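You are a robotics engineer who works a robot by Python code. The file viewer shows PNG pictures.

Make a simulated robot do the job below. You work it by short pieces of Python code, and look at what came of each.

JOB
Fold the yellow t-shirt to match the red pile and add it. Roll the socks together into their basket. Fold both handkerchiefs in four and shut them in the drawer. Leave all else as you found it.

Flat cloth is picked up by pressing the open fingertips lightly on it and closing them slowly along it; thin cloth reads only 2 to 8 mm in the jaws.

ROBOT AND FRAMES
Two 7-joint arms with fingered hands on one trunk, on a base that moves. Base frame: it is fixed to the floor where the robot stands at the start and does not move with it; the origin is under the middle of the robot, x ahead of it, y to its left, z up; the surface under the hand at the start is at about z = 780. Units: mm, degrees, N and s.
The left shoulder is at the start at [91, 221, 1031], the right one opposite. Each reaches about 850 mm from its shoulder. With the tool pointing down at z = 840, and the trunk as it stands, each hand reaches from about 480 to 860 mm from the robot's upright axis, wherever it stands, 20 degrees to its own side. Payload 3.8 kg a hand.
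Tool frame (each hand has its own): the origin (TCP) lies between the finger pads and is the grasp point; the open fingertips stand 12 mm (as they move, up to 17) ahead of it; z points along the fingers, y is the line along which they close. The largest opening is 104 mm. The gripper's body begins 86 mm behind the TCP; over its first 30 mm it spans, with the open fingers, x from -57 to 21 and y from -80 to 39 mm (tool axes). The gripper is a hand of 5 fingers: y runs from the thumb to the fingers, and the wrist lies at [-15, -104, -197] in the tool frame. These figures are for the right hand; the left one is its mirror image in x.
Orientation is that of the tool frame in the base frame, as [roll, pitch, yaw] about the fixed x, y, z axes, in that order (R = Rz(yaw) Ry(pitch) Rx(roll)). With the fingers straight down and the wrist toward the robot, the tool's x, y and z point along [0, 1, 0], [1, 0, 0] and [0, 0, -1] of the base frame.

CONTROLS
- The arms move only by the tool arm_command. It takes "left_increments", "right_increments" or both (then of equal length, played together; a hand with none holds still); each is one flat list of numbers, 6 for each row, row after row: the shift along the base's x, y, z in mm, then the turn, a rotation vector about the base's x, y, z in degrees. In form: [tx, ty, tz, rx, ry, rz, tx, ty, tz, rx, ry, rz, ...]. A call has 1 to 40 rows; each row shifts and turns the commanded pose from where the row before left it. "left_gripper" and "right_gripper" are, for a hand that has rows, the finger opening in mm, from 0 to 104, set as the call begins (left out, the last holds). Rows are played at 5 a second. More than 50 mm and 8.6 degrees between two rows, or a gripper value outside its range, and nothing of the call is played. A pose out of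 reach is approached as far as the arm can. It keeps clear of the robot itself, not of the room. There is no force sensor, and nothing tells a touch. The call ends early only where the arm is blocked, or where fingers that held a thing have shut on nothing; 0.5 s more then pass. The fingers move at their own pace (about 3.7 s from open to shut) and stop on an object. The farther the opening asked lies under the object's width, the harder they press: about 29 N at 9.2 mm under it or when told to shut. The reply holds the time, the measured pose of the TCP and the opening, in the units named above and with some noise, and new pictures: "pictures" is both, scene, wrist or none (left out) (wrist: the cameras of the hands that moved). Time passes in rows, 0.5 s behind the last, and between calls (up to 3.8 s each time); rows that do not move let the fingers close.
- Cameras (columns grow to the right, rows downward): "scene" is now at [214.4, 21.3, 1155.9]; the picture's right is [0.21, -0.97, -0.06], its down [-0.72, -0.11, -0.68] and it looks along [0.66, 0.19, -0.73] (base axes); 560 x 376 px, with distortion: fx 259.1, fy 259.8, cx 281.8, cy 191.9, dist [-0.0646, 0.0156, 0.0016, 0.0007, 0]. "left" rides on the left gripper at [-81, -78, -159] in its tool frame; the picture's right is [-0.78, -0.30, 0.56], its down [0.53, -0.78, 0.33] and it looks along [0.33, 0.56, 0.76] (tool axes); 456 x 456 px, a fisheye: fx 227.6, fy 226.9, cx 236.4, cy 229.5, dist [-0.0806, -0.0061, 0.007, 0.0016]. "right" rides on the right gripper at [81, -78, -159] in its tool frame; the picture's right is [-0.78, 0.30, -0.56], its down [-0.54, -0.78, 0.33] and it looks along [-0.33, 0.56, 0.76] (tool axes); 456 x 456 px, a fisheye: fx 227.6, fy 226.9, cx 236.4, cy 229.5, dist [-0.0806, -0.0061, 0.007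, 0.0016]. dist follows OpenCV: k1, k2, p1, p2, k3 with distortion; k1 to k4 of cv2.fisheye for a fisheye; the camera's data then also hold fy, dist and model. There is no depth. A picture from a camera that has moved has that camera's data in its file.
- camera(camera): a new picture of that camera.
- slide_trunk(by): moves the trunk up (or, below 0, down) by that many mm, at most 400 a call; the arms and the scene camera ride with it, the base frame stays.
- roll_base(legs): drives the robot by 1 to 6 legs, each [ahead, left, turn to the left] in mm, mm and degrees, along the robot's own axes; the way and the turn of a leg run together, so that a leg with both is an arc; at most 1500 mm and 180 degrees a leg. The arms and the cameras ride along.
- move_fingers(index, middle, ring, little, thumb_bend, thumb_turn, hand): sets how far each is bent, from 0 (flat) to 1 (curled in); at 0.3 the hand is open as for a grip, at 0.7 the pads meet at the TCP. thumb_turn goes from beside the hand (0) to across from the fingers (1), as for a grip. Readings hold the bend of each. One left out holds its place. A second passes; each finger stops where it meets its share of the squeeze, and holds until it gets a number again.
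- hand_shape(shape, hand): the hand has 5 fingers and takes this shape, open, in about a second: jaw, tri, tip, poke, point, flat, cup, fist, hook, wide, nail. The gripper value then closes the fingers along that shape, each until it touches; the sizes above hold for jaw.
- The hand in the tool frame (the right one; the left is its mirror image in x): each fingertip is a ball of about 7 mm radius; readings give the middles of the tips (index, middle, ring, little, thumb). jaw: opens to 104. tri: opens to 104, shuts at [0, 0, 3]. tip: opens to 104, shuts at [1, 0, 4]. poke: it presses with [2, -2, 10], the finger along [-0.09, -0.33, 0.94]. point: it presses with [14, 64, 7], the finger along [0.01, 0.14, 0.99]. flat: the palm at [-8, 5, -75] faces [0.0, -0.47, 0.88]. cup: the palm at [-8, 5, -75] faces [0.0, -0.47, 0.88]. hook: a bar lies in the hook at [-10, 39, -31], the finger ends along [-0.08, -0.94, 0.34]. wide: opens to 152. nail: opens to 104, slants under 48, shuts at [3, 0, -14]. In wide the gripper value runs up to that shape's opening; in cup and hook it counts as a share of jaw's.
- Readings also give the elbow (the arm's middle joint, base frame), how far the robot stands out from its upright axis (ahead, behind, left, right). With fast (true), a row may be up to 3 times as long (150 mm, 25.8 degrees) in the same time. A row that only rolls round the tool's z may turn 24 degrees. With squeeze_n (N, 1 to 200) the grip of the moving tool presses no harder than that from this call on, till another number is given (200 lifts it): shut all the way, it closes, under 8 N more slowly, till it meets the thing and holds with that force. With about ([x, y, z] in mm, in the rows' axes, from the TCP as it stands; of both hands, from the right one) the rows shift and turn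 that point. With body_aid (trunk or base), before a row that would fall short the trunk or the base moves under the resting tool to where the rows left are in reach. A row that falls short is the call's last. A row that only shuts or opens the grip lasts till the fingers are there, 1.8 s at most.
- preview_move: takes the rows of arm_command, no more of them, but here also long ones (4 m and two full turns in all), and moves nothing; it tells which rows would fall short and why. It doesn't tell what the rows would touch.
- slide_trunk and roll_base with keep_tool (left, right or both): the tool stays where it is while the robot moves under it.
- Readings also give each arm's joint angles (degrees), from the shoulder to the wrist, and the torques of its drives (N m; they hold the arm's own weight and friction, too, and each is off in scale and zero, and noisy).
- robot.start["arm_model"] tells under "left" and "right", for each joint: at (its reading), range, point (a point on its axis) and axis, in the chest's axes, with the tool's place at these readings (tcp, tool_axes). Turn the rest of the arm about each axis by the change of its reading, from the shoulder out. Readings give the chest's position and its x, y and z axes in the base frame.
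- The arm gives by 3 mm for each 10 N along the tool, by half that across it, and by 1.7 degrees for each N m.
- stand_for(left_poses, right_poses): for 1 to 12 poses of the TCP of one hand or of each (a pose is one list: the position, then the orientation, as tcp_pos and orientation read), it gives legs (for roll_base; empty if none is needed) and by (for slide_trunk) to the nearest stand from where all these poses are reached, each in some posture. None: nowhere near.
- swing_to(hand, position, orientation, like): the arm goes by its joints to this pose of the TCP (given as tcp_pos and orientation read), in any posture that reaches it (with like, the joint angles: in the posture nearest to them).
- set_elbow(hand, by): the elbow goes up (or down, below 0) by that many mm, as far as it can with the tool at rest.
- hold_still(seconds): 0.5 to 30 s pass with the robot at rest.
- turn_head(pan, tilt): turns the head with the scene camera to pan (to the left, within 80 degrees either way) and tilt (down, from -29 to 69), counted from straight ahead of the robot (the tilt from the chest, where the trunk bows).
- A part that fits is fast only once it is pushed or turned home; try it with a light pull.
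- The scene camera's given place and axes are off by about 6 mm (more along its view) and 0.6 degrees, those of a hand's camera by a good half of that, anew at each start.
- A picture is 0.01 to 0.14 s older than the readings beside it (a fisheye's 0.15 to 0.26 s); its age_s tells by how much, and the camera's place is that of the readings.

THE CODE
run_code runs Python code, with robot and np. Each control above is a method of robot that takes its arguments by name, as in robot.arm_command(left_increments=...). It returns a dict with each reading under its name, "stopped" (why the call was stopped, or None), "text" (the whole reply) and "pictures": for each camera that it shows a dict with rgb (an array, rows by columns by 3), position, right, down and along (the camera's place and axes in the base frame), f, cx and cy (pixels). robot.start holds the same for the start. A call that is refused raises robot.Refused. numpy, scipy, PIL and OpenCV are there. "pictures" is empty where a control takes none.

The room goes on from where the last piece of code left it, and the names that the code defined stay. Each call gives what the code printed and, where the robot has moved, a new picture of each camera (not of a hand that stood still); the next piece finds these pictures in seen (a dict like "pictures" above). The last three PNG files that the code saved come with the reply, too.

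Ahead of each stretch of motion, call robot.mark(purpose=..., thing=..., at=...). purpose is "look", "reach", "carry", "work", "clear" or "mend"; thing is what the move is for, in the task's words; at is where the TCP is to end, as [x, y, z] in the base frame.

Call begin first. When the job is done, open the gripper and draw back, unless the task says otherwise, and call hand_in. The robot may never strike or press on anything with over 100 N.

Request:
begin()

```text
The code runs in /workdir/runs/start0.
time: 0.0
left_tcp_pos: [522.0, 295.0, 899.2]
left_orientation: [179.9, 0.1, 90.2]
left_width: 103.8
left_shape: jaw
left_bend: [0.3, 0.3, 0.3, 0.3, 0.3, 0.97]
left_fingertips: [[-6.1, 57.9, 2.9], [10.6, 59.0, 3.3], [27.8, 60.4, -0.1], [42.7, 57.4, -18.7], [0.5, -59.3, 2.5]]
left_joint angles: [46.5, 56.4, -7.2, 124.0, 54.2, -97.0, 32.1]
left_joint torques: [7.28, 4.77, 5.82, 1.44, -0.32, 0.49, 0.06]
left_elbow: [198.0, 462.0, 903.0]
right_tcp_pos: [585.2, -197.2, 825.9]
right_orientation: [179.5, -0.1, 90.1]
right_width: 103.8
right_shape: jaw
right_bend: [0.3, 0.3, 0.3, 0.3, 0.3, 0.97]
right_fingertips: [[6.8, 58.1, 3.3], [-11.0, 59.4, 4.1], [-28.6, 59.0, 0.0], [-42.5, 57.1, -19.2], [-0.6, -59.4, 2.2]]
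right_joint angles: [46.0, 18.9, -12.2, 114.0, 17.0, -101.3, 18.7]
right_joint torques: [10.88, 2.67, 2.25, 5.62, -0.34, 0.8, -0.08]
right_elbow: [253.0, -309.9, 802.8]
trunk travel left (down, up): [-124.0, 332.0]
robot x, y, heading: [0.0, 1.1, -0.1]
stands out: [660.0, 320.0, 540.0, 380.0]
chest position: [52.8, 0.0, 1042.0]
chest axes: [[0.9588, 0.0, -0.2842], [0.0, 1.0, -0.0001], [0.2842, 0.0001, 0.9588]]
head pan, tilt: [12.9, 30.9]
at 0 s; pictures: scene, right, left
```

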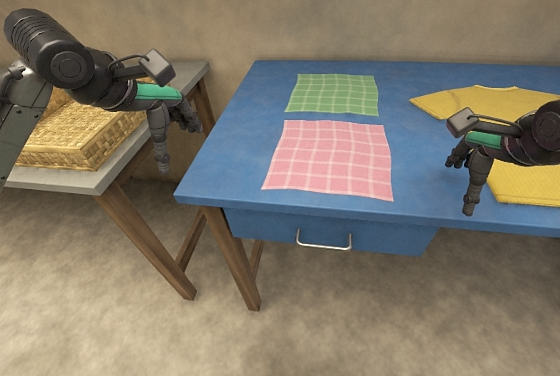

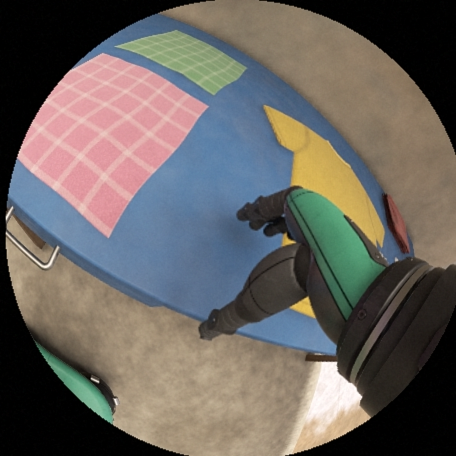

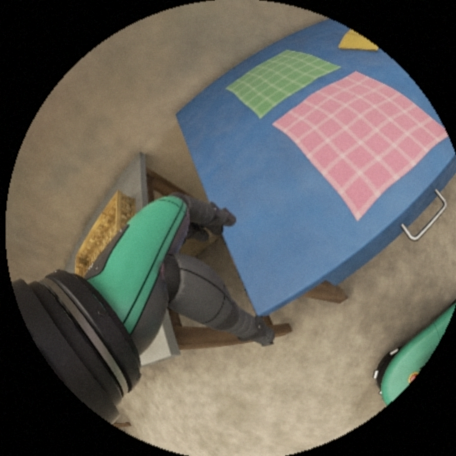

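```python
import numpy as np, cv2, json
from PIL import Image
print(robot.start.keys())
print({k:(v if k!='rgb' else v.shape) for k,v in robot.start['pictures']['scene'].items()})
print(robot.start['arm_model'])
PICS={}
def save(p,name,scale=2):
    im=Image.fromarray(p['rgb']); im=im.resize((im.width*scale,im.height*scale),Image.LANCZOS); im.save(name+'.png'); PICS[name]=p
save(robot.start['pictures']['scene'],'s0')
robot.mark(purpose='look',thing='yellow t-shirt, red pile',at=[585,-197,826])
r=robot.turn_head(pan=-35,tilt=25); save(r['pictures']['scene'],'s1'); print(r['text'])
```

```text
dict_keys(['stopped', 'text', 'time', 'left_tcp_pos', 'left_orientation', 'left_width', 'left_shape', 'left_bend', 'left_fingertips', 'left_joint angles', 'left_joint torques', 'left_elbow', 'right_tcp_pos', 'right_orientation', 'right_width', 'right_shape', 'right_bend', 'right_fingertips', 'right_joint angles', 'right_joint torques', 'right_elbow', 'trunk travel left (down, up)', 'robot x, y, heading', 'stands out', 'chest position', 'chest axes', 'head pan, tilt', 'pictures', 'arm_model'])
{'position': array([ 214.4,   21.3, 1155.9]), 'right': array([ 0.2142, -0.9747, -0.0634]), 'down': array([-0.7237, -0.1147, -0.6805]), 'along': array([ 0.6561,  0.1917, -0.73  ]), 'f': 259.1, 'cx': 281.8, 'cy': 191.9, 'fy': 259.8, 'dist': array([-0.0646,  0.0156,  0.0016,  0.0007,  0.    ]), 'model': 'radial', 'age_s': 0.018, 'rgb': (376, 560, 3)}
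{'left': {'at': [46.54, 56.44, -7.16, 124.04, 54.2, -96.98, 32.07], 'range': [[-66.0, 170.0], [-23.0, 147.0], [-147.0, 147.0], [2.0, 144.0], [-164.0, 164.0], [-115.0, 115.0], [-172.0, 172.0]], 'point': [[39.6, 152.0, 0.2], [39.6, 221.0, 0.2], [74.8, 294.1, -33.1], [179.2, 462.4, -91.6], [243.9, 426.7, -11.4], [333.8, 309.9, 156.0], [378.1, 310.0, 123.3]], 'axis': [[0.0, -1.0, -0.0001], [0.6876, 0.0, 0.726], [-0.4013, -0.8334, 0.3801], [0.5147, -0.5484, -0.6591], [-0.4032, 0.5236, -0.7505], [-0.3127, -0.8496, -0.4247], [-0.8047, -0.0007, 0.5937]], 'slides': [False, False, False, False, False, False, False], 'tcp': [490.3, 294.9, -3.2], 'tool_axes': [[-0.003, 1.0, -0.003], [0.9584, 0.0037, 0.2853], [0.2853, -0.002, -0.9584]]}, 'right': {'at': [46.05, 18.87, -12.18, 114.04, 16.99, -101.3, 18.69], 'range': [[-66.0, 170.0], [-23.0, 147.0], [-147.0, 147.0], [2.0, 144.0], [-164.0, 164.0], [-115.0, 115.0], [-172.0, 172.0]], 'point': [[39.6, -152.1, 0.2], [39.6, -221.2, 0.2], [99.3, -249.5, -57.4], [260.1, -309.7, -172.1], [327.9, -283.0, -91.0], [414.1, -213.0, 102.4], [458.6, -212.8, 70.1]], 'axis': [[0.0, -1.0, -0.0001], [-0.6938, 0.0, -0.7202], [0.6815, -0.3233, -0.6566], [-0.0812, -0.925, 0.3712], [0.3866, 0.314, 0.8671], [0.1908, -0.9471, 0.258], [0.8091, 0.0029, -0.5876]], 'slides': [False, False, False, False, False, False, False], 'tcp': [571.6, -197.4, -55.6], 'tool_axes': [[-0.0026, 1.0, 0.0014], [0.9563, 0.0021, 0.2925], [0.2925, 0.0021, -0.9563]]}}
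time: 1.6
left_tcp_pos: [522.0, 295.0, 899.2]
left_orientation: [180.0, 0.1, 90.2]
left_width: 103.8
left_shape: jaw
left_bend: [0.3, 0.3, 0.3, 0.3, 0.3, 0.97]
left_fingertips: [[-6.1, 57.9, 2.9], [10.6, 59.0, 3.3], [27.8, 60.4, -0.1], [42.7, 57.4, -18.7], [0.5, -59.3, 2.5]]
left_joint angles: [46.5, 56.4, -7.2, 124.0, 54.2, -97.0, 32.1]
left_joint torques: [6.83, 4.82, 6.23, 1.07, -0.27, 0.51, 0.09]
left_elbow: [198.0, 462.0, 903.0]
right_tcp_pos: [585.2, -197.2, 825.9]
right_orientation: [179.5, -0.1, 90.1]
right_width: 103.8
right_shape: jaw
right_bend: [0.3, 0.3, 0.3, 0.3, 0.3, 0.97]
right_fingertips: [[6.8, 58.1, 3.3], [-11.0, 59.4, 4.1], [-28.6, 59.0, 0.0], [-42.5, 57.1, -19.2], [-0.6, -59.4, 2.2]]
right_joint angles: [46.1, 18.9, -12.2, 114.0, 17.0, -101.3, 18.7]
right_joint torques: [10.96, 2.74, 2.19, 5.27, -0.37, 0.75, -0.05]
right_elbow: [253.0, -309.9, 802.8]
trunk travel left (down, up): [-124.0, 332.0]
robot x, y, heading: [0.0, 1.1, -0.1]
stands out: [660.0, 320.0, 540.0, 380.0]
chest position: [52.8, 0.0, 1042.0]
chest axes: [[0.9588, 0.0, -0.2842], [0.0, 1.0, -0.0001], [0.2842, 0.0, 0.9588]]
head pan, tilt: [-35.0, 25.1]
at 2 s; pictures: scene, s0.png, s1.png
```

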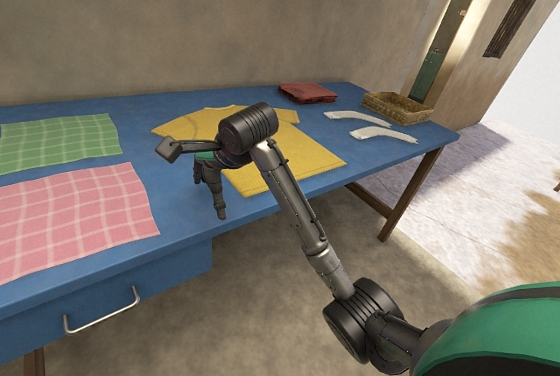

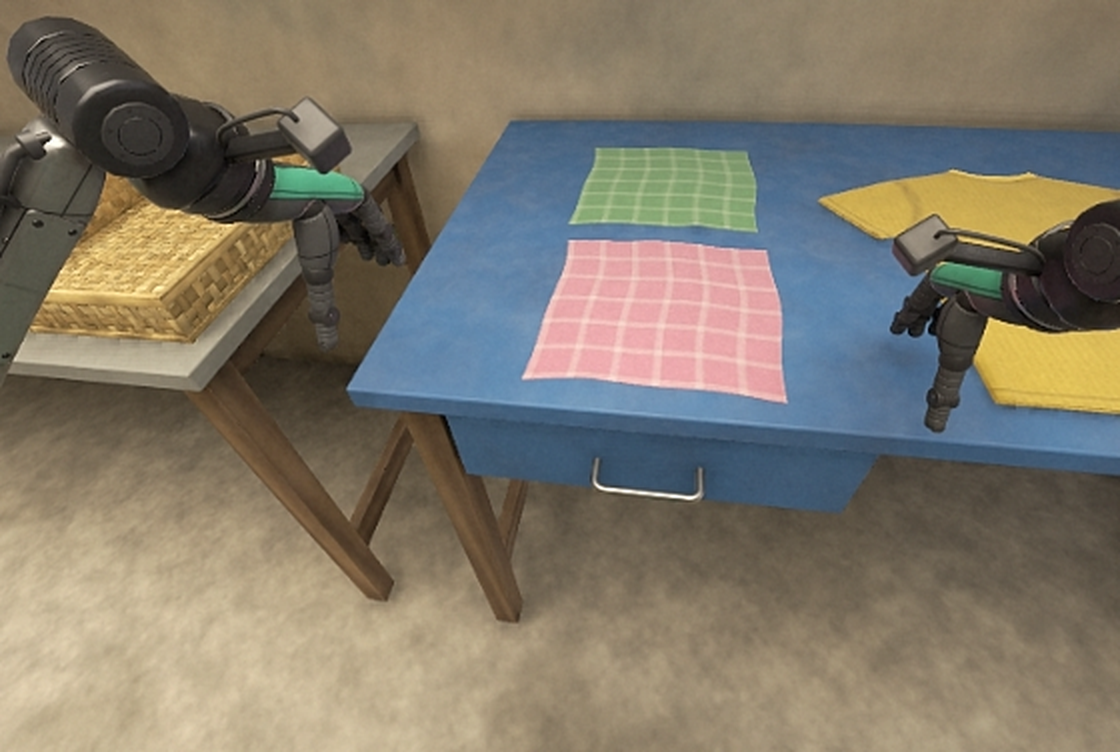

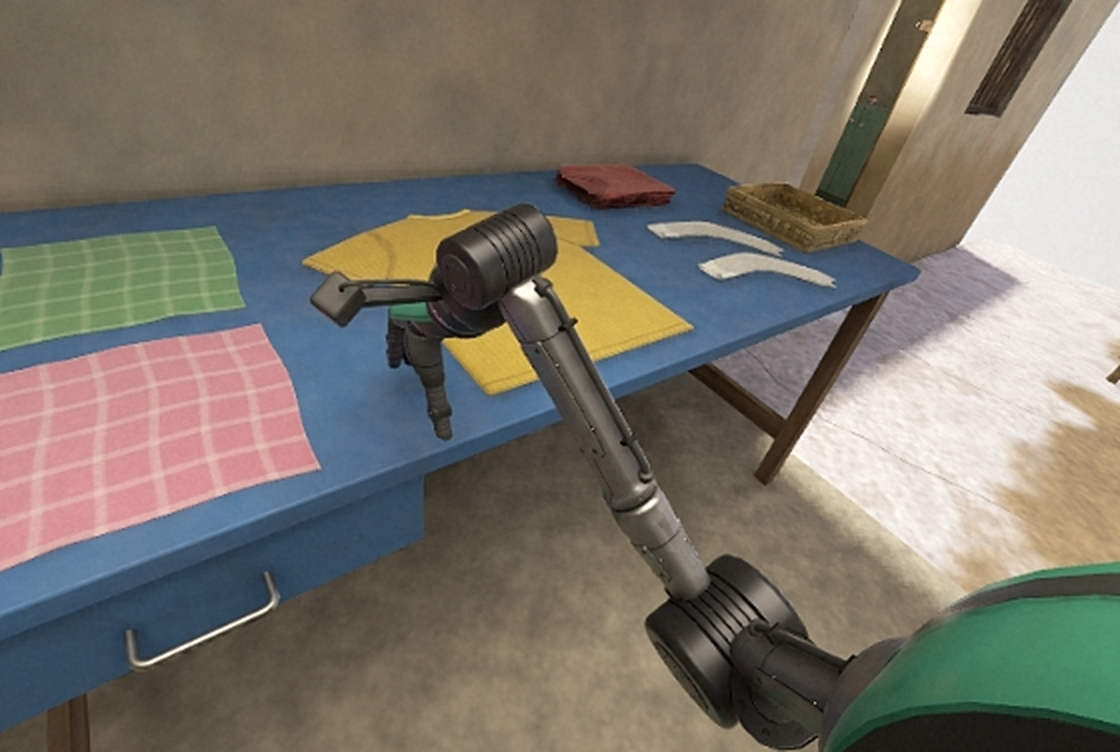

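```python
from scipy.spatial.transform import Rotation as Rot
from PIL import ImageDraw
def KD(p): return np.array([[p['f'],0,p['cx']],[0,p.get('fy',p['f']),p['cy']],[0,0,1.]]), np.array(p['dist'],float)
def Rc(p): return np.stack([p['right'],p['down'],p['along']],1)
def ray(p,uv):
    K,D=KD(p); uv=np.array(uv,float).reshape(-1,1,2)
    if p['model']=='radial': n=cv2.undistortPointsIter(uv,K,D,None,None,(3,50,1e-9))
    else: n=cv2.fisheye.undistortPoints(uv,K,D[:4])
    n=n.reshape(-1,2); d=np.c_[n,np.ones(len(n))]@Rc(p).T
    return d/np.linalg.norm(d,axis=1,keepdims=True)
def onz(p,uv,z=780):
    d=ray(p,uv); o=np.array(p['position']); t=(z-o[2])/d[:,2]
    return o+d*t[:,None]
def proj(p,X):
    K,D=KD(p); X=np.array(X,float).reshape(-1,3); c=(X-p['position'])@Rc(p)
    if p['model']=='radial':
        z=np.maximum(c[:,2],1e-3); x=c[:,0]/z;y=c[:,1]/z;r2=x*x+y*y
        f=1+D[0]*r2+D[1]*r2**2+D[4]*r2**3
        xd=x*f+2*D[2]*x*y+D[3]*(r2+2*x*x); yd=y*f+D[2]*(r2+2*y*y)+2*D[3]*x*y
        bad=(r2>3)|(c[:,2]<=0)
    else:
        r=np.hypot(c[:,0],c[:,1])+1e-9; th=np.arctan2(r,c[:,2]); td=th*(1+D[0]*th**2+D[1]*th**4+D[2]*th**6+D[3]*th**8)
        xd=td*c[:,0]/r; yd=td*c[:,1]/r; bad=th>1.4
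    uv=np.c_[K[0,0]*xd+K[0,2],K[1,1]*yd+K[1,2]]; uv[bad]=-1e4
    return uv
def tri(ps,uvs):
    A=np.zeros((3,3));b=np.zeros(3);ds=[]
    for p,uv in zip(ps,uvs):
        d=ray(p,uv)[0];M=np.eye(3)-np.outer(d,d);A+=M;b+=M@p['position'];ds.append(M)
    X=np.linalg.solve(A,b); return X,[round(float(np.linalg.norm(M@(X-p['position']))),1) for M,p in zip(ds,ps)]
def ortho(p,xr,yr,z=780,s=1.0,name=None,grid=50):
    W=int((yr[1]-yr[0])*s);H=int((xr[1]-xr[0])*s)
    yy=yr[1]-(np.arange(W)+.5)/s; xx=xr[1]-(np.arange(H)+.5)/s
    Y,X=np.meshgrid(yy,xx); uv=proj(p,np.c_[X.ravel(),Y.ravel(),np.full(X.size,z)]).astype(np.float32)
    im=cv2.remap(p['rgb'],uv[:,0].reshape(H,W),uv[:,1].reshape(H,W),cv2.INTER_CUBIC)
    if name:
        I=Image.fromarray(im); d=ImageDraw.Draw(I,'RGBA')
        if grid:
          for x in range(int(np.ceil(xr[0]/grid))*grid,int(xr[1])+1,grid):
            v=(xr[1]-x)*s; d.line([(0,v),(W,v)],fill=(255,255,255,90 if x%100==0 else 40)); d.text((2,v+1),str(x),fill=(255,255,255,255))
          for y in range(int(np.ceil(yr[0]/grid))*grid,int(yr[1])+1,grid):
            u=(yr[1]-y)*s; d.line([(u,0),(u,H)],fill=(255,255,255,90 if y%100==0 else 40)); d.text((u+2,H-12),str(y),fill=(255,255,255,255))
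        I.save(name+'.png')
    return im
def crop(p,box,name,scale=5):
    im=Image.fromarray(p['rgb']).crop(box); im=im.resize((im.width*scale,im.height*scale),Image.BICUBIC); im.save(name+'.png')
ortho(PICS['s0'],(400,1300),(-700,600),s=0.9,name='o0',grid=100)
ortho(PICS['s1'],(400,1300),(-1500,100),s=0.8,name='o1',grid=100)
crop(PICS['s1'],(260,70,460,170),'c1',6)
```

```text
at 2 s; pictures: o0.png, o1.png, c1.png
```

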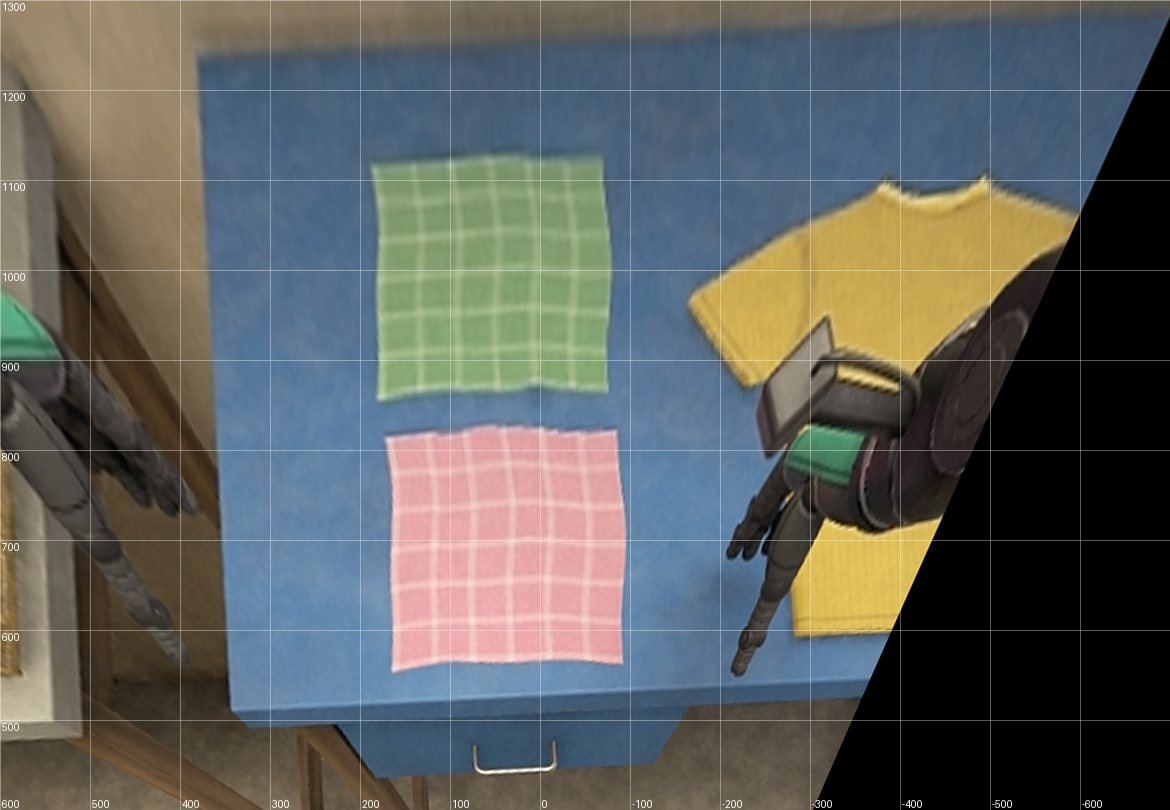

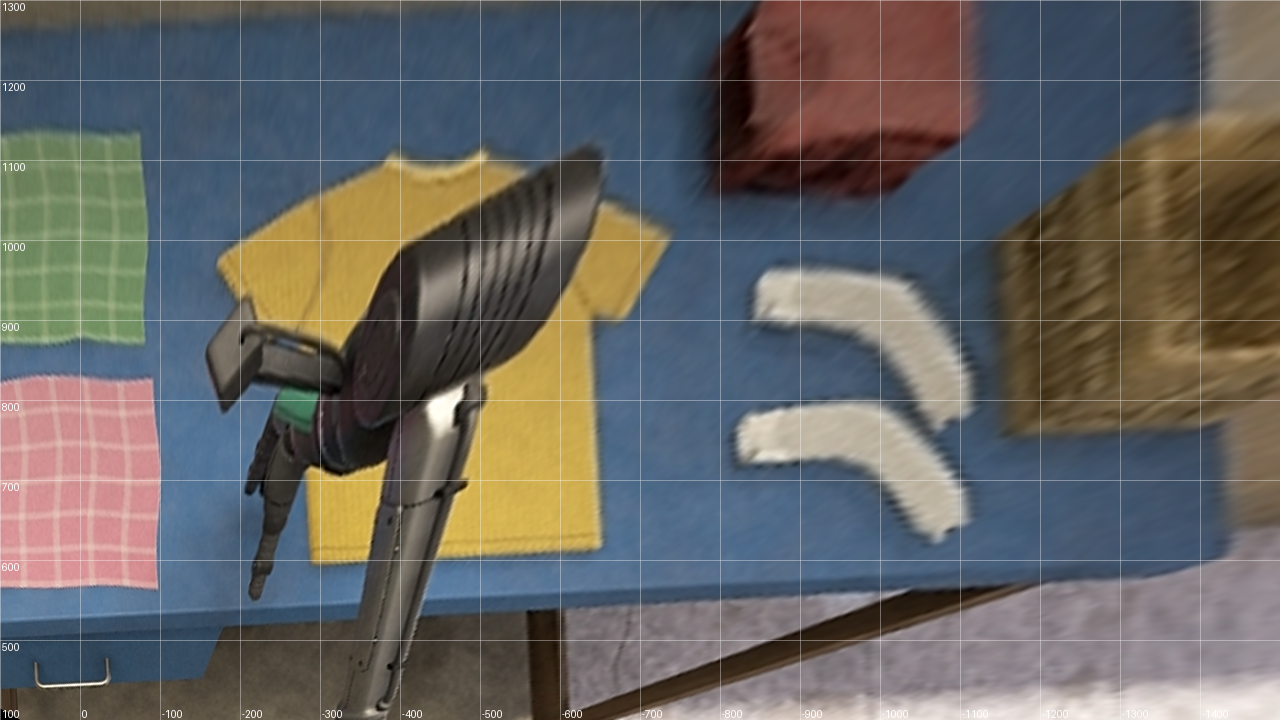

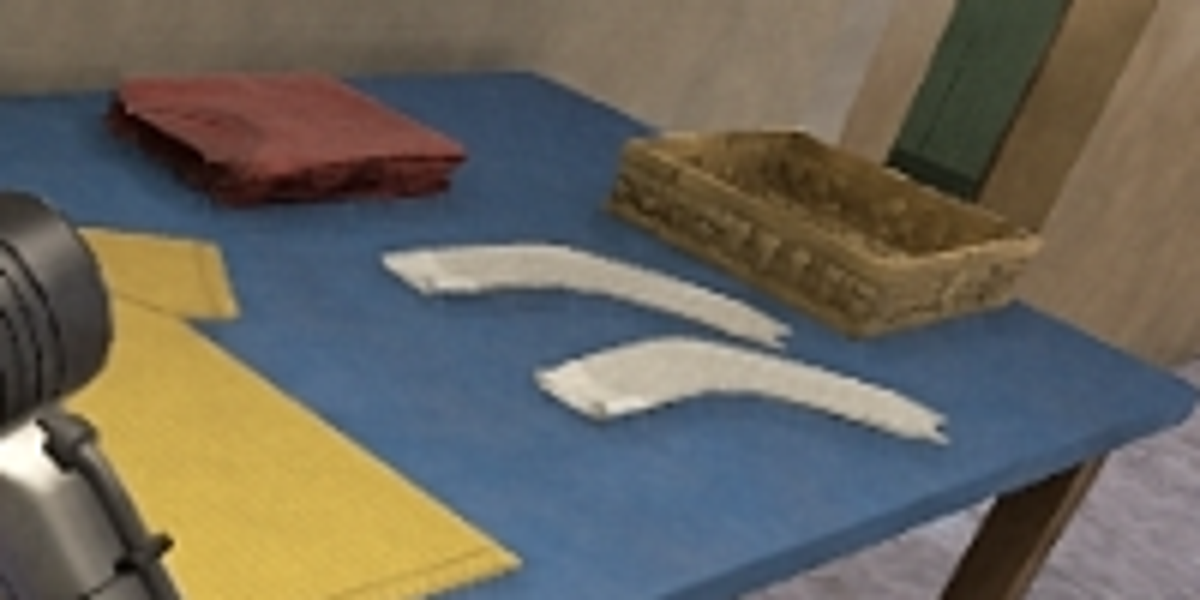

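```python
robot.mark(purpose='look',thing='room for the base under the table',at=[585,-197,826])
r=robot.turn_head(pan=-20,tilt=69); save(r['pictures']['scene'],'s2'); p=r['pictures']['scene']; print(p['position'],p['along'])
for L,R in [([[1050,-300,790,180,0,90]],[[620,-300,790,180,0,90]]),([[1150,-800,850,180,0,90]],[[1150,-1000,850,180,0,90]]),([[1100,170,790,180,0,90]],[[1100,-70,790,180,0,90]])]:
    try: print(robot.stand_for(left_poses=L,right_poses=R))
    except Exception as e: print(e)
```

```text
[ 162.9  -19.7 1116.4] [ 0.0618 -0.1238 -0.9904]
{'stopped': None, 'text': 'legs: [[300.0, -225.0, 0.0], [0.0, 0.0, -30.0]]\nby: 0.0', 'legs': [[300.0, -225.0, 0.0], [0.0, 0.0, -30.0]], 'by': 0.0, 'pictures': {}}
{'stopped': None, 'text': 'legs: [[450.0, -900.0, 0.0]]\nby: 0.0', 'legs': [[450.0, -900.0, 0.0]], 'by': 0.0, 'pictures': {}}
{'stopped': None, 'text': 'legs: [[300.0, 75.0, 0.0]]\nby: -100.0', 'legs': [[300.0, 75.0, 0.0]], 'by': -100.0, 'pictures': {}}
at 3 s; pictures: scene, s2.png
```

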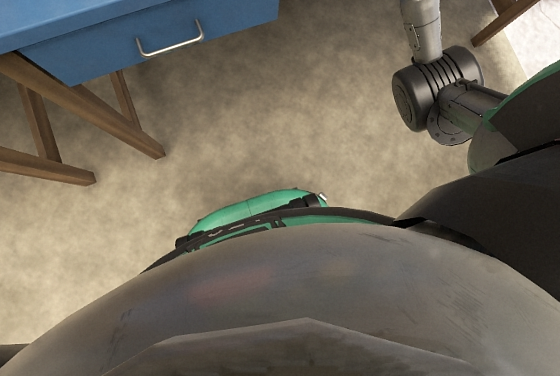

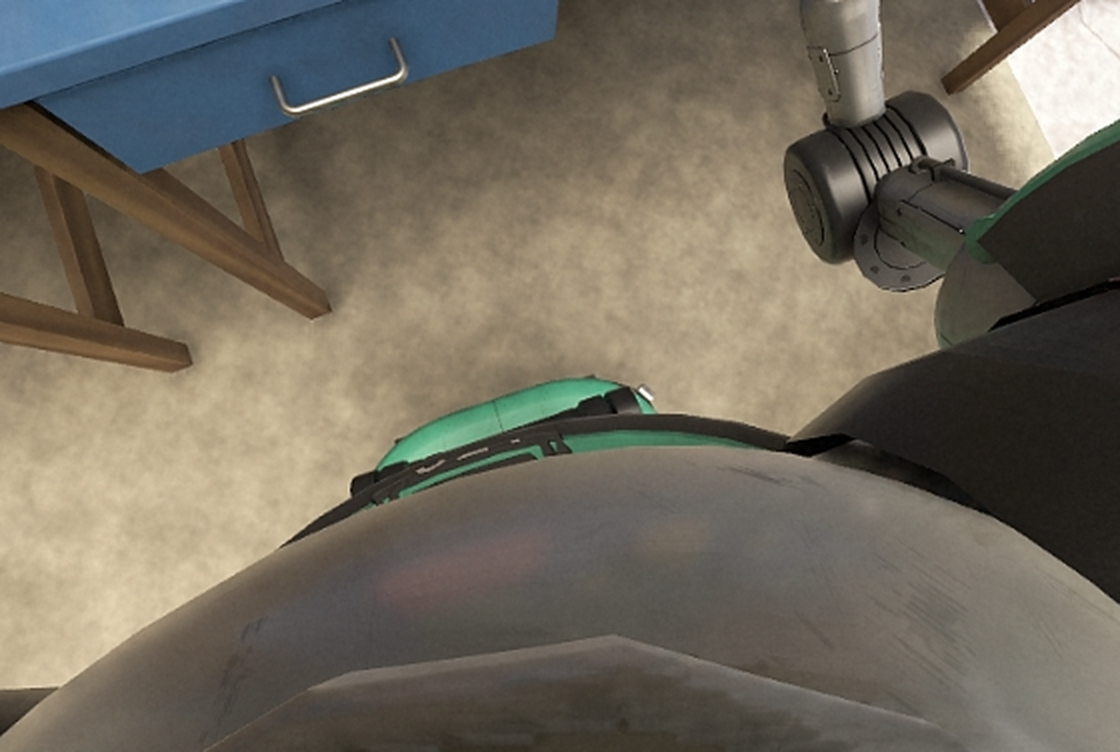

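```python
for z in (0,150,300,450): print(z,onz(PICS['s2'],[[248,199],[290,188],[200,218]],z).round())
print('legs',onz(PICS['s2'],[[162,157],[92,183],[475,46]],0).round(), onz(PICS['s0'],[[255,310]],0).round(), onz(PICS['s1'],[[382,241]],0).round())
PICS['r0']=robot.start['pictures']['right'];PICS['l0']=robot.start['pictures']['left']
save(PICS['r0'],'r0');save(PICS['l0'],'l0')
# pink corners
print(tri([PICS['s0'],PICS['r0'],PICS['l0']],[[393.5,201],[108,237],[447,140]]))
print(tri([PICS['s0'],PICS['l0']],[[261.5,189.5],[358,219]]))
print(tri([PICS['s0'],PICS['r0'],PICS['l0']],[[383.5,125],[208,107],[357,72]]))
print(tri([PICS['s0'],PICS['r0'],PICS['l0']],[[284.5,120],[104,53],[273,124]]))
print('handle',tri([PICS['s0'],PICS['l0'],PICS['s2']],[[298,243],[414,238],[143,56]]),tri([PICS['s0'],PICS['r0'],PICS['s2']],[[350,249],[46,267],[202,39]]))
```

```text
0 [[ 250.  -11.    0.]
 [ 237. -199.    0.]
 [ 239.  205.    0.]]
150 [[ 239.  -12.  150.]
 [ 227. -175.  150.]
 [ 229.  175.  150.]]
300 [[ 227.  -13.  300.]
 [ 217. -151.  300.]
 [ 219.  144.  300.]]
450 [[ 215.  -15.  450.]
 [ 207. -127.  450.]
 [ 209.  114.  450.]]
legs [[  539.   280.     0.]
 [  525.   588.     0.]
 [  637. -1386.     0.]] [[550. 290.   0.]] [[  645. -1379.     0.]]
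(array([571.27518262, -88.88152861, 763.45156381]), [9.1, 3.5, 7.0])
(array([557.89551194, 167.00296684, 770.64938482]), [2.8, 2.8])
(array([828.33513354, -82.17943068, 777.31048788]), [6.2, 5.7, 3.7])
(array([817.54614492, 176.67802165, 778.90489655]), [6.2, 5.1, 4.8])
handle (array([500.03497998,  80.6486009 , 678.73970628]), [3.4, 1.1, 2.4]) (array([501.57719841, -23.74735295, 685.64404172]), [3.7, 8.2, 7.6])
at 3 s; pictures: r0.png, l0.png
```

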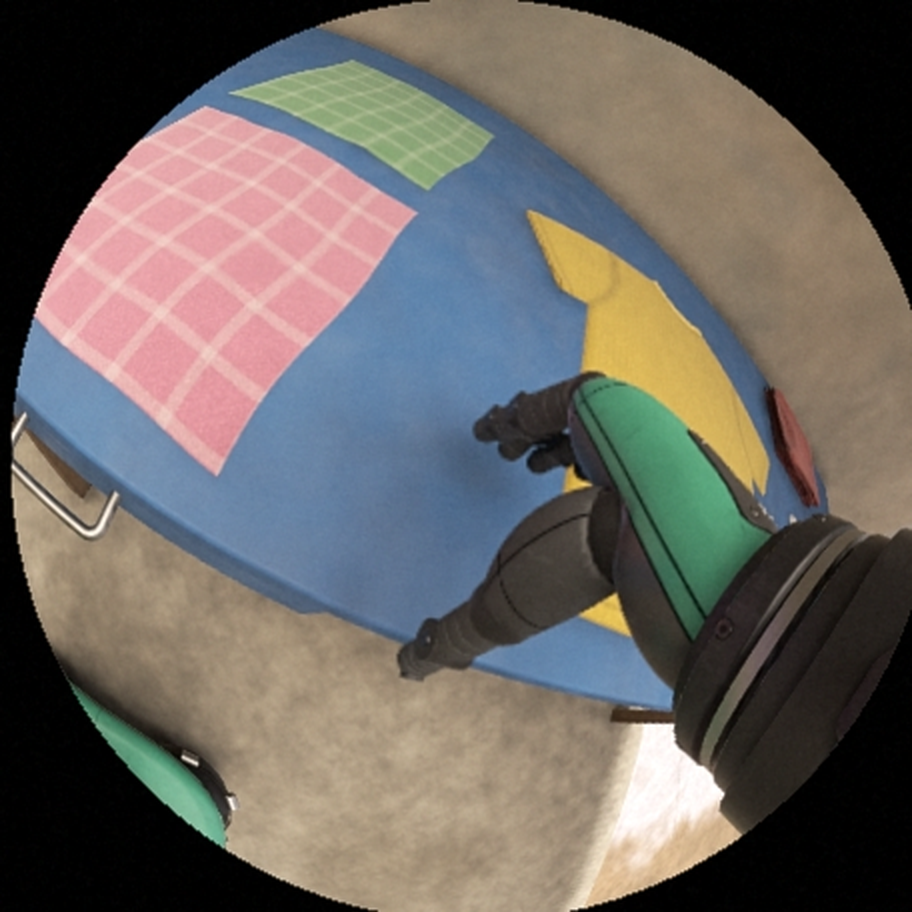

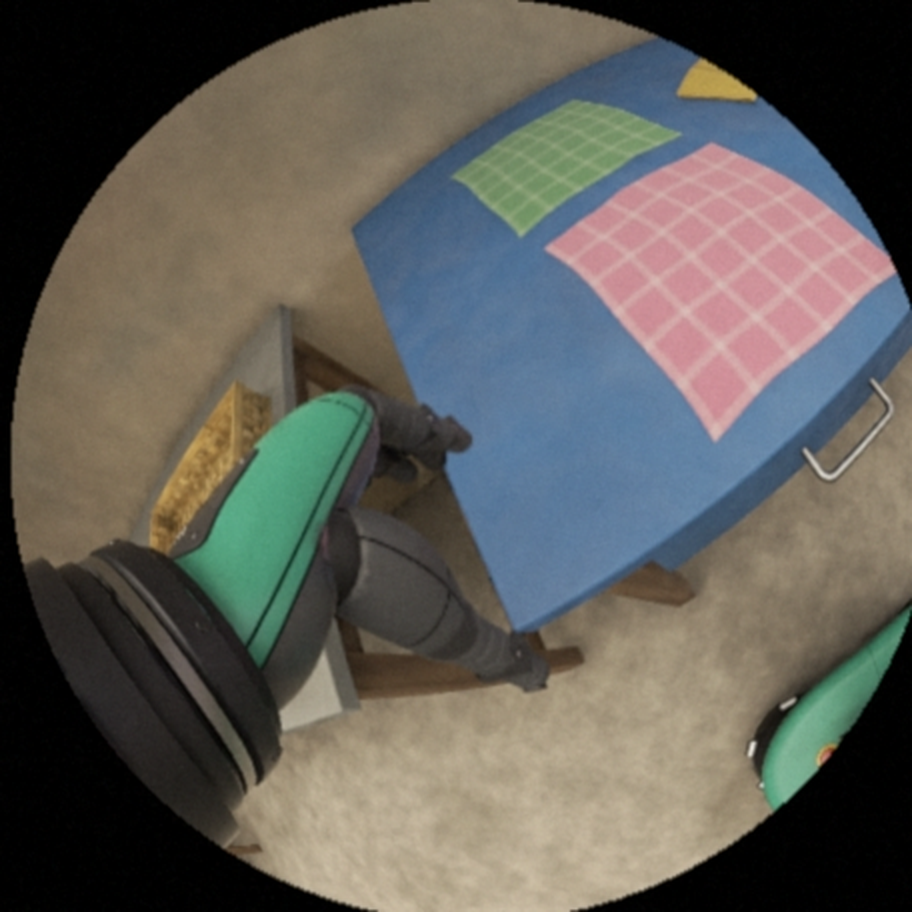

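```python
LAST={}
def show(r,keys=('tcp_pos','orientation','width','elbow')):
    LAST.update({k:v for k,v in r.items() if k not in('pictures','text')})
    print('t',r.get('time'),'stopped:',r['stopped'])
    for h in('left','right'):
        if h+'_tcp_pos' in r: print(' ',h,*[np.round(r[h+'_'+k],1).tolist() for k in keys])
    print('  base',r.get('robot x, y, heading'),'chest',r.get('chest position'),r.get('trunk travel left (down, up)'))
robot.mark(purpose='reach',thing='yellow t-shirt',at=[760,-800,980])
r=robot.slide_trunk(by=150); show(r); print(r['chest axes'],r['stands out'])
r=robot.turn_head(pan=-10,tilt=38)
r=robot.roll_base(legs=[[170,-600,2.4]]); show(r); save(r['pictures']['scene'],'s3')
```

```text
t 5.4 stopped: None
  left [522.4, 295.3, 1047.3] [-179.8, 0.1, 90.1] 103.8 [176.0, 441.0, 1064.9]
  right [585.2, -196.6, 973.9] [179.7, -0.2, 90.1] 103.8 [220.8, -298.0, 984.9]
  base [0.0, 1.1, -0.1] chest [-3.3, 0.2, 1201.9] [-274.0, 182.0]
[[0.996, 0.0, -0.0899], [0.0, 1.0, -0.0001], [0.0899, 0.0001, 0.996]] [660.0, 320.0, 520.0, 360.0]
t 10.4 stopped: None
  left [685.0, -271.2, 1048.9] [-179.9, 0.2, 92.5] 103.8 [334.0, -141.0, 1064.9]
  right [768.4, -760.7, 976.6] [179.6, -0.1, 92.5] 103.8 [410.0, -878.1, 985.1]
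  base [176.1, -593.5, 2.3] chest [171.6, -587.5, 1201.9] [-274.0, 183.0]
at 10 s; pictures: scene, right, left, s3.png
```

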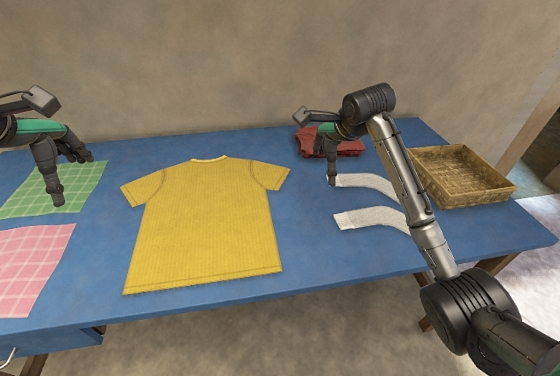

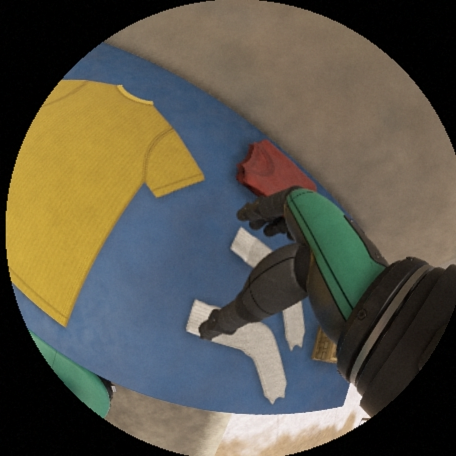

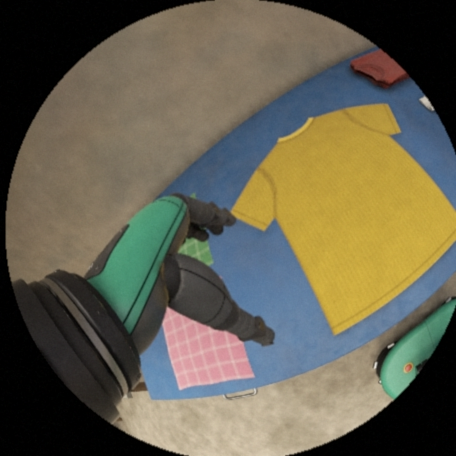

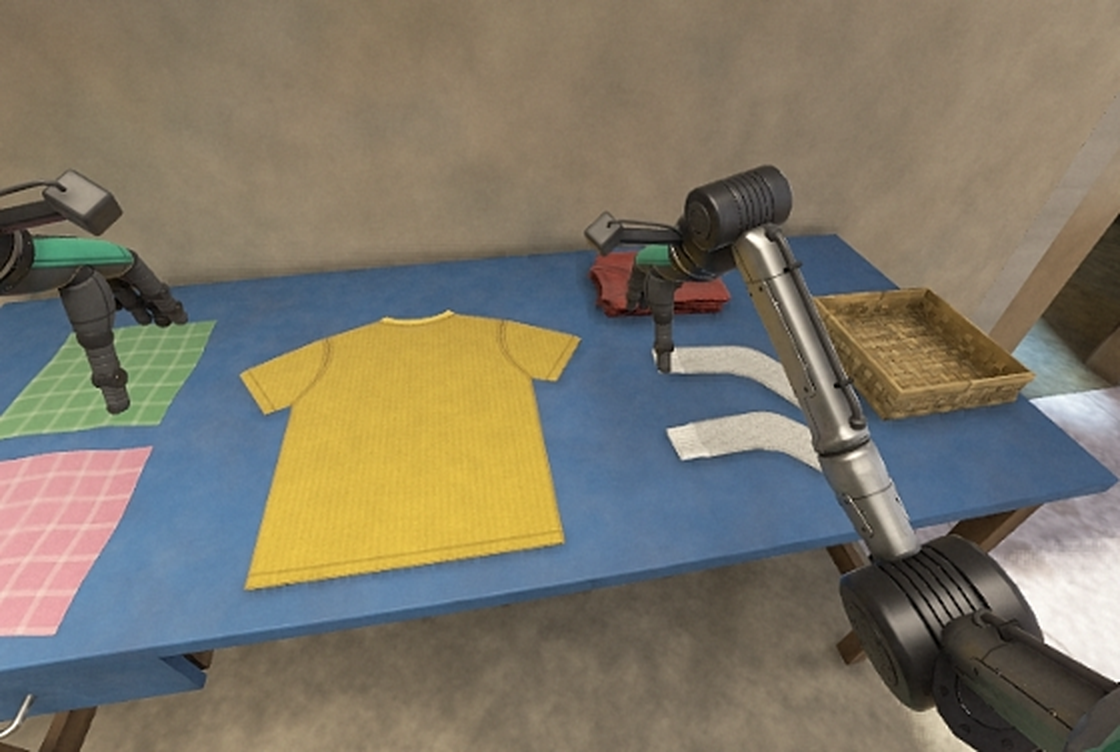

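```python
PICS['r3']=seen['right'];PICS['l3']=seen['left']
crop(PICS['r3'],(220,125,330,215),'c2',9)
crop(PICS['s3'],(280,110,380,170),'c3',10)
ortho(PICS['s3'],(500,1350),(-1450,-100),z=778,s=0.95,name='o3',grid=50)
```

```text
at 10 s; pictures: c2.png, c3.png, o3.png
```

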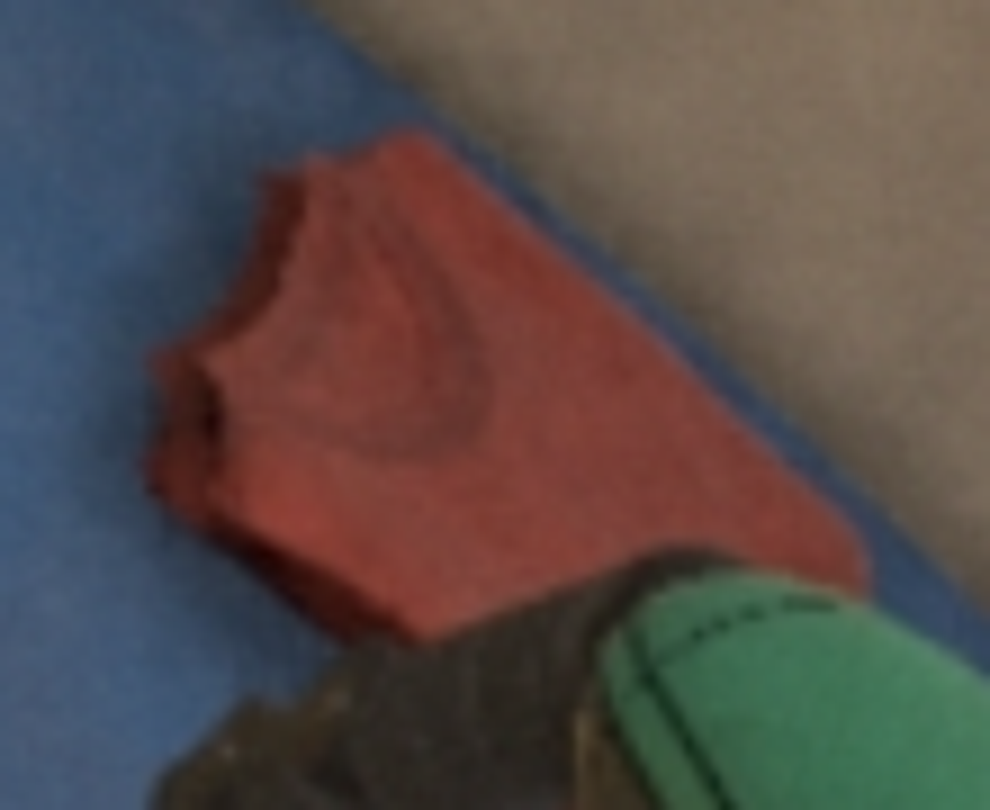

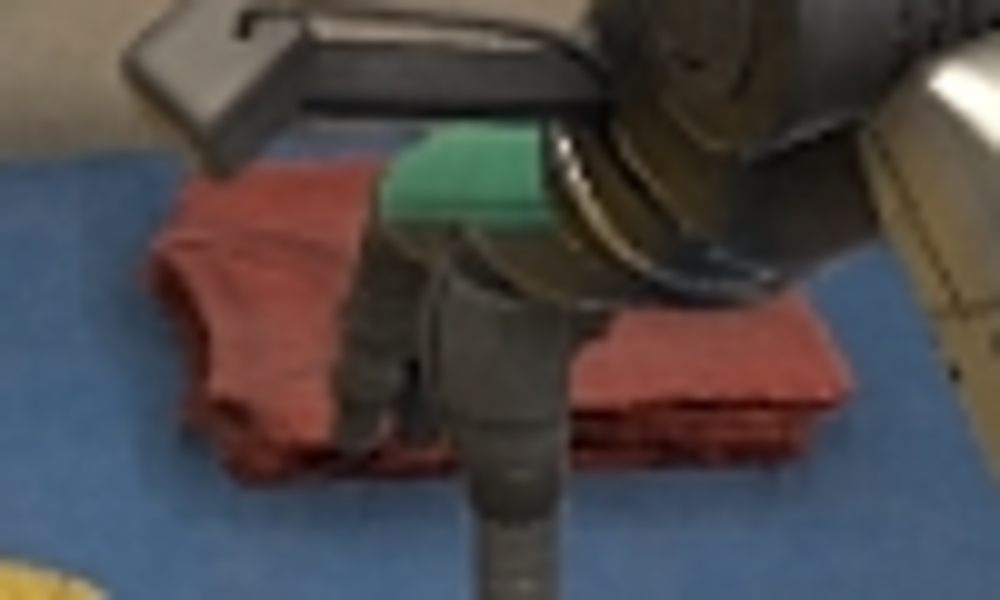

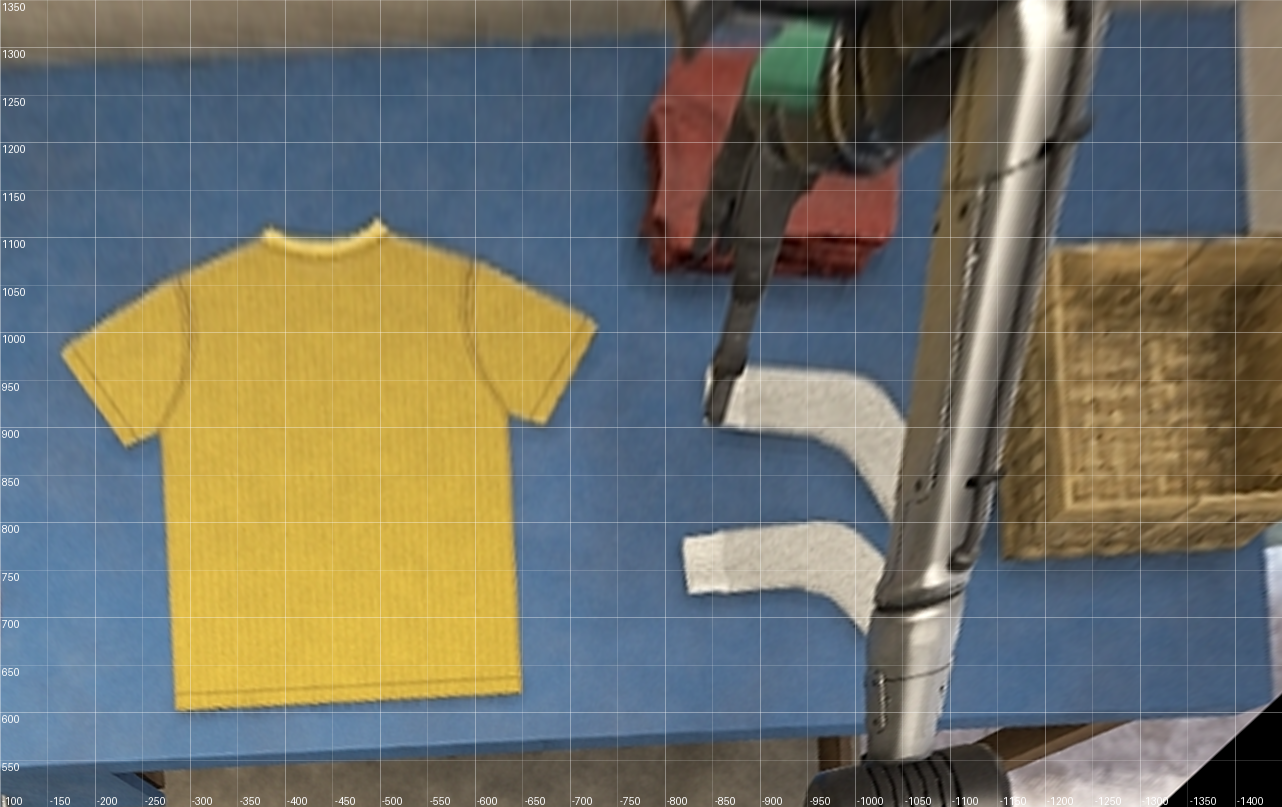

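```python
s1,s3,r3,l3=PICS['s1'],PICS['s3'],PICS['r3'],PICS['l3']
c=lambda u,v,b,s:[b[0]+u/s-0.5,b[1]+v/s-0.5]
B2=(220,125);B3=(280,110);B1=(260,70)
print('near right top',tri([s1,s3],[c(465,157,B1,6),c(850,392,B3,10)]))
print('collar far',tri([s3,r3],[c(155,240,B3,10),c(305,165,B2,9)]))
print('collar near',tri([s3,r3],[c(210,390,B3,10),c(200,355,B2,9)]))
print('far left',tri([s1,s3,r3],[c(130,78,B1,6),c(200,170,B3,10),c(410,130,B2,9)]))
print('far right',tri([s1,r3],[c(325,75,B1,6),c(860,530,B2,9)]))
ims=[ortho(p,(1000,1320),(-1080,-720),z=808,s=1.5,name='t%d'%i) for i,p in enumerate([s1,s3,r3,l3])]
I=Image.new('RGB',(1080,960))
for i in range(4): I.paste(Image.open('t%d.png'%i),((i%2)*540,(i//2)*480))
import os
for i in range(4): os.remove('t%d.png'%i)
I.save('pile.png')
# shirt corners
for nm,a,b,cc in [('hemL',[123,294],[335,335],None),('hemR',[282,271.5],None,[66,326]),('slvRt',[290.3,169],[389,104],[204.5,179]),('slvRb',[279,190],[401,132],[157,197.5]),('slvLb',[133,207],[264,230],None)]:
    ps=[s3];uv=[a]
    if b: ps.append(l3);uv.append(b)
    if cc: ps.append(r3);uv.append(cc)
    print(nm,tri(ps,uv))
```

```text
near right top (array([ 1047.12879865, -1009.45789819,   814.27309691]), [1.3, 1.3])
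collar far (array([1013.05563133, -736.33274943,  919.9698088 ]), [7.2, 7.2])
collar near (array([1079.6906977 , -768.31803479,  815.42539572]), [9.8, 9.8])
far left (array([1201.80312284, -785.52820739,  833.13855962]), [5.7, 9.6, 13.0])
far right (array([1191.74250101, -966.7391589 ,  841.1049641 ]), [12.6, 12.6])
hemL (array([ 596.89414706, -285.17367377,  784.00781003]), [6.3, 6.3])
hemR (array([ 620.43452047, -644.0440348 ,  778.78115488]), [5.5, 5.5])
slvRt (array([1001.85750033, -720.89854675,  782.8255192 ]), [8.2, 3.9, 9.2])
slvRb (array([ 903.67937336, -667.20766833,  777.36277091]), [10.4, 3.7, 8.7])
slvLb (array([ 885.85408931, -222.12305955,  765.57038879]), [7.6, 7.6])
at 10 s; pictures: pile.png
```

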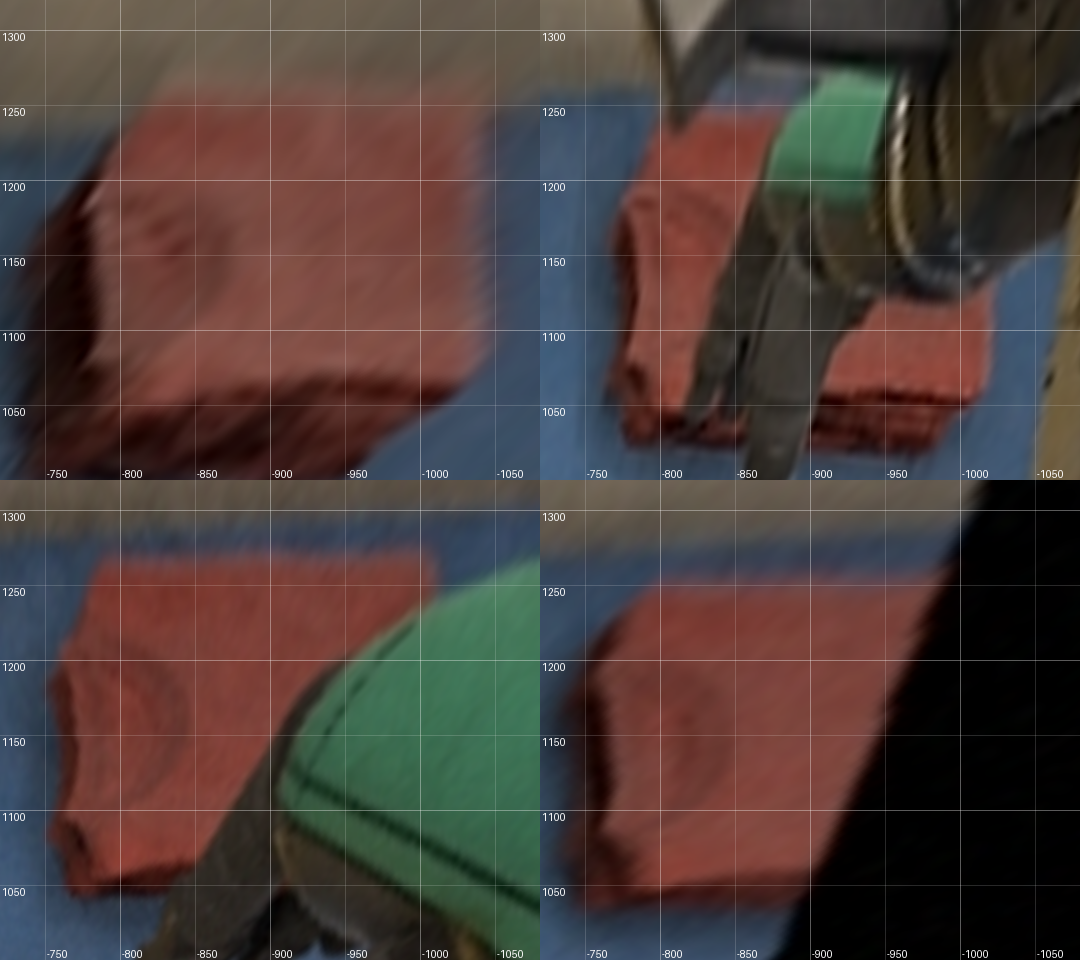

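```python
from scipy.optimize import least_squares
AM=robot.start['arm_model']
def fk(h,q):
    m=AM[h]; R=np.eye(3); t=np.zeros(3); pts=[]
    for i in range(7):
        a=np.array(m['axis'][i]);a/=np.linalg.norm(a);p=np.array(m['point'][i])
        pts.append(R@p+t)
        Ri=Rot.from_rotvec(a*np.radians(q[i]-m['at'][i])).as_matrix()
        t=R@(p-Ri@p)+t; R=R@Ri
    return R@np.array(m['tcp'])+t, R@np.array(m['tool_axes']).T, np.array(pts)
def chest(bx,by,hd,cz):
    cx=np.interp(cz,[918,1042,1202,1380],[95,52.8,-3.3,-30]); pit=np.interp(cz,[918,1042,1202,1380],[25,16.5,5.2,0])
    Rz=Rot.from_euler('z',hd,degrees=True).as_matrix()
    return np.array([bx,by,cz])+Rz@[cx,0,0], Rz@Rot.from_euler('y',pit,degrees=True).as_matrix()
def Rtool(yaw=0,fwd=0,side=0):
    # yaw: heading of the thumb->fingers line; fwd: fingers tilt toward that heading; side: fingers tilt to the left of it
    R0=np.array([[0,1,0],[1,0,0],[0,0,-1.]])
    return (Rot.from_euler('z',yaw,degrees=True)*Rot.from_euler('y',-fwd,degrees=True)*Rot.from_euler('x',side,degrees=True)).as_matrix()@R0
def ik(h,P,R,C,q0=None):
    cp,cR=C; Pl=cR.T@(np.array(P,float)-cp); Rl=cR.T@R; m=AM[h]; lo,hi=np.array(m['range']).T
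    q0=np.clip(np.array(m['at']) if q0 is None else np.array(q0,float),lo+3.1,hi-3.1)
    def f(q):
        p,r,_=fk(h,q); return np.r_[p-Pl,300*Rot.from_matrix(r@Rl.T).as_rotvec(),0.01*(q-q0)]
    s=least_squares(f,q0,bounds=(lo+3,hi-3),max_nfev=60); p,r,pts=fk(h,s.x)
    return s.x,np.linalg.norm(s.fun[:6]),pts@cR.T+cp
O=np.array([611.,-466]); ang=2.9; ea=np.array([np.cos(np.radians(ang)),np.sin(np.radians(ang))]); eb=np.array([-ea[1],ea[0]])
def S(a,b,z): return np.r_[O+a*ea+b*eb,z]
for bx,cz in[(250,1100),(250,1160),(300,1160),(200,1100)]:
    C=chest(bx,-484,2.4,cz); print(bx,cz)
    for h,P,R in[('left',S(370,245,795),Rtool(-75)),('left',S(370,96,920),Rtool(-75)),('left',S(370,-55,805),Rtool(-75)),('left',S(370,-55,805),Rtool(-45)),('right',S(20,155,795),Rtool(90)),('right',S(20,30,805),Rtool(90))]:
        q,e,pts=ik(h,P,R,C); print('  ',h,q.round(),round(e,1),'elb',pts[3].round())
```

```text
250 1100
   left [ 91.  17. -64.  11. 103. -77. -90.] 38.9 elb [ 593. -190. 1047.]
   left [101.   3. -52.  11.  88. -81. -73.] 23.3 elb [ 605. -254. 1103.]
   left [ 92.  -9. -68.  11.  98. -62. -68.] 45.8 elb [ 596. -321. 1051.]
   left [ 91. -12. -64.  11.  80. -51. -34.] 9.8 elb [ 593. -333. 1049.]
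   right [ 40.  -2. -48. 103.  40. -89. -25.] 0.0 elb [ 481. -662.  843.]
   right [ 33.  13. -35. 120.  50. -95. -31.] 0.0 elb [ 456. -747.  830.]
250 1160
   left [ 81.  16. -61.  11. 101. -70. -93.] 64.8 elb [ 568. -194. 1085.]
   left [ 93.   4. -68.  11. 103. -73. -76.] 40.3 elb [ 584. -255. 1137.]
   left [ 82.  -9. -67.  11.  98. -55. -71.] 71.6 elb [ 571. -320. 1087.]
   left [ 81. -11. -63.  11.  78. -43. -36.] 36.5 elb [ 568. -331. 1084.]
   right [ 33.  -1. -48.  94.  39. -80. -33.] 0.0 elb [ 450. -668.  899.]
   right [ 26.  14. -37. 111.  49. -87. -39.] 0.0 elb [ 422. -754.  888.]
300 1160
   left [ 80.  17. -55.  11.  96. -75. -94.] 26.7 elb [ 616. -188. 1081.]
   left [ 88.   1. -18.  13.  54. -83. -76.] 0.2 elb [ 634. -253. 1132.]
   left [ 82.  -9. -70.  11. 100. -58. -71.] 32.0 elb [ 620. -322. 1085.]
   left [ 73.  -9. -38.  25.  48. -53. -31.] 0.0 elb [ 611. -314. 1052.]
   right [ 30.   2. -54. 103.  37. -80. -26.] 0.0 elb [ 483. -686.  889.]
   right [ 22.  20. -41. 120.  47. -85. -33.] 0.0 elb [ 450. -778.  886.]
200 1100
   left [ 91.  16. -61.  11.  99. -73. -90.] 77.7 elb [ 545. -195. 1049.]
   left [102.   4. -65.  11. 100. -75. -73.] 63.4 elb [ 555. -255. 1102.]
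   left [ 93.  -8. -73.  11. 104. -57. -69.] 85.7 elb [ 547. -318. 1051.]
   left [ 91. -11. -66.  11.  82. -47. -34.] 50.4 elb [ 544. -329. 1049.]
   right [ 44.  -6. -43.  93.  41. -88. -32.] 0.0 elb [ 447. -646.  857.]
   right [ 38.   9. -32. 109.  51. -96. -37.] 0.0 elb [ 428. -727.  840.]
at 10 s; pictures: none, as the robot has not moved
```

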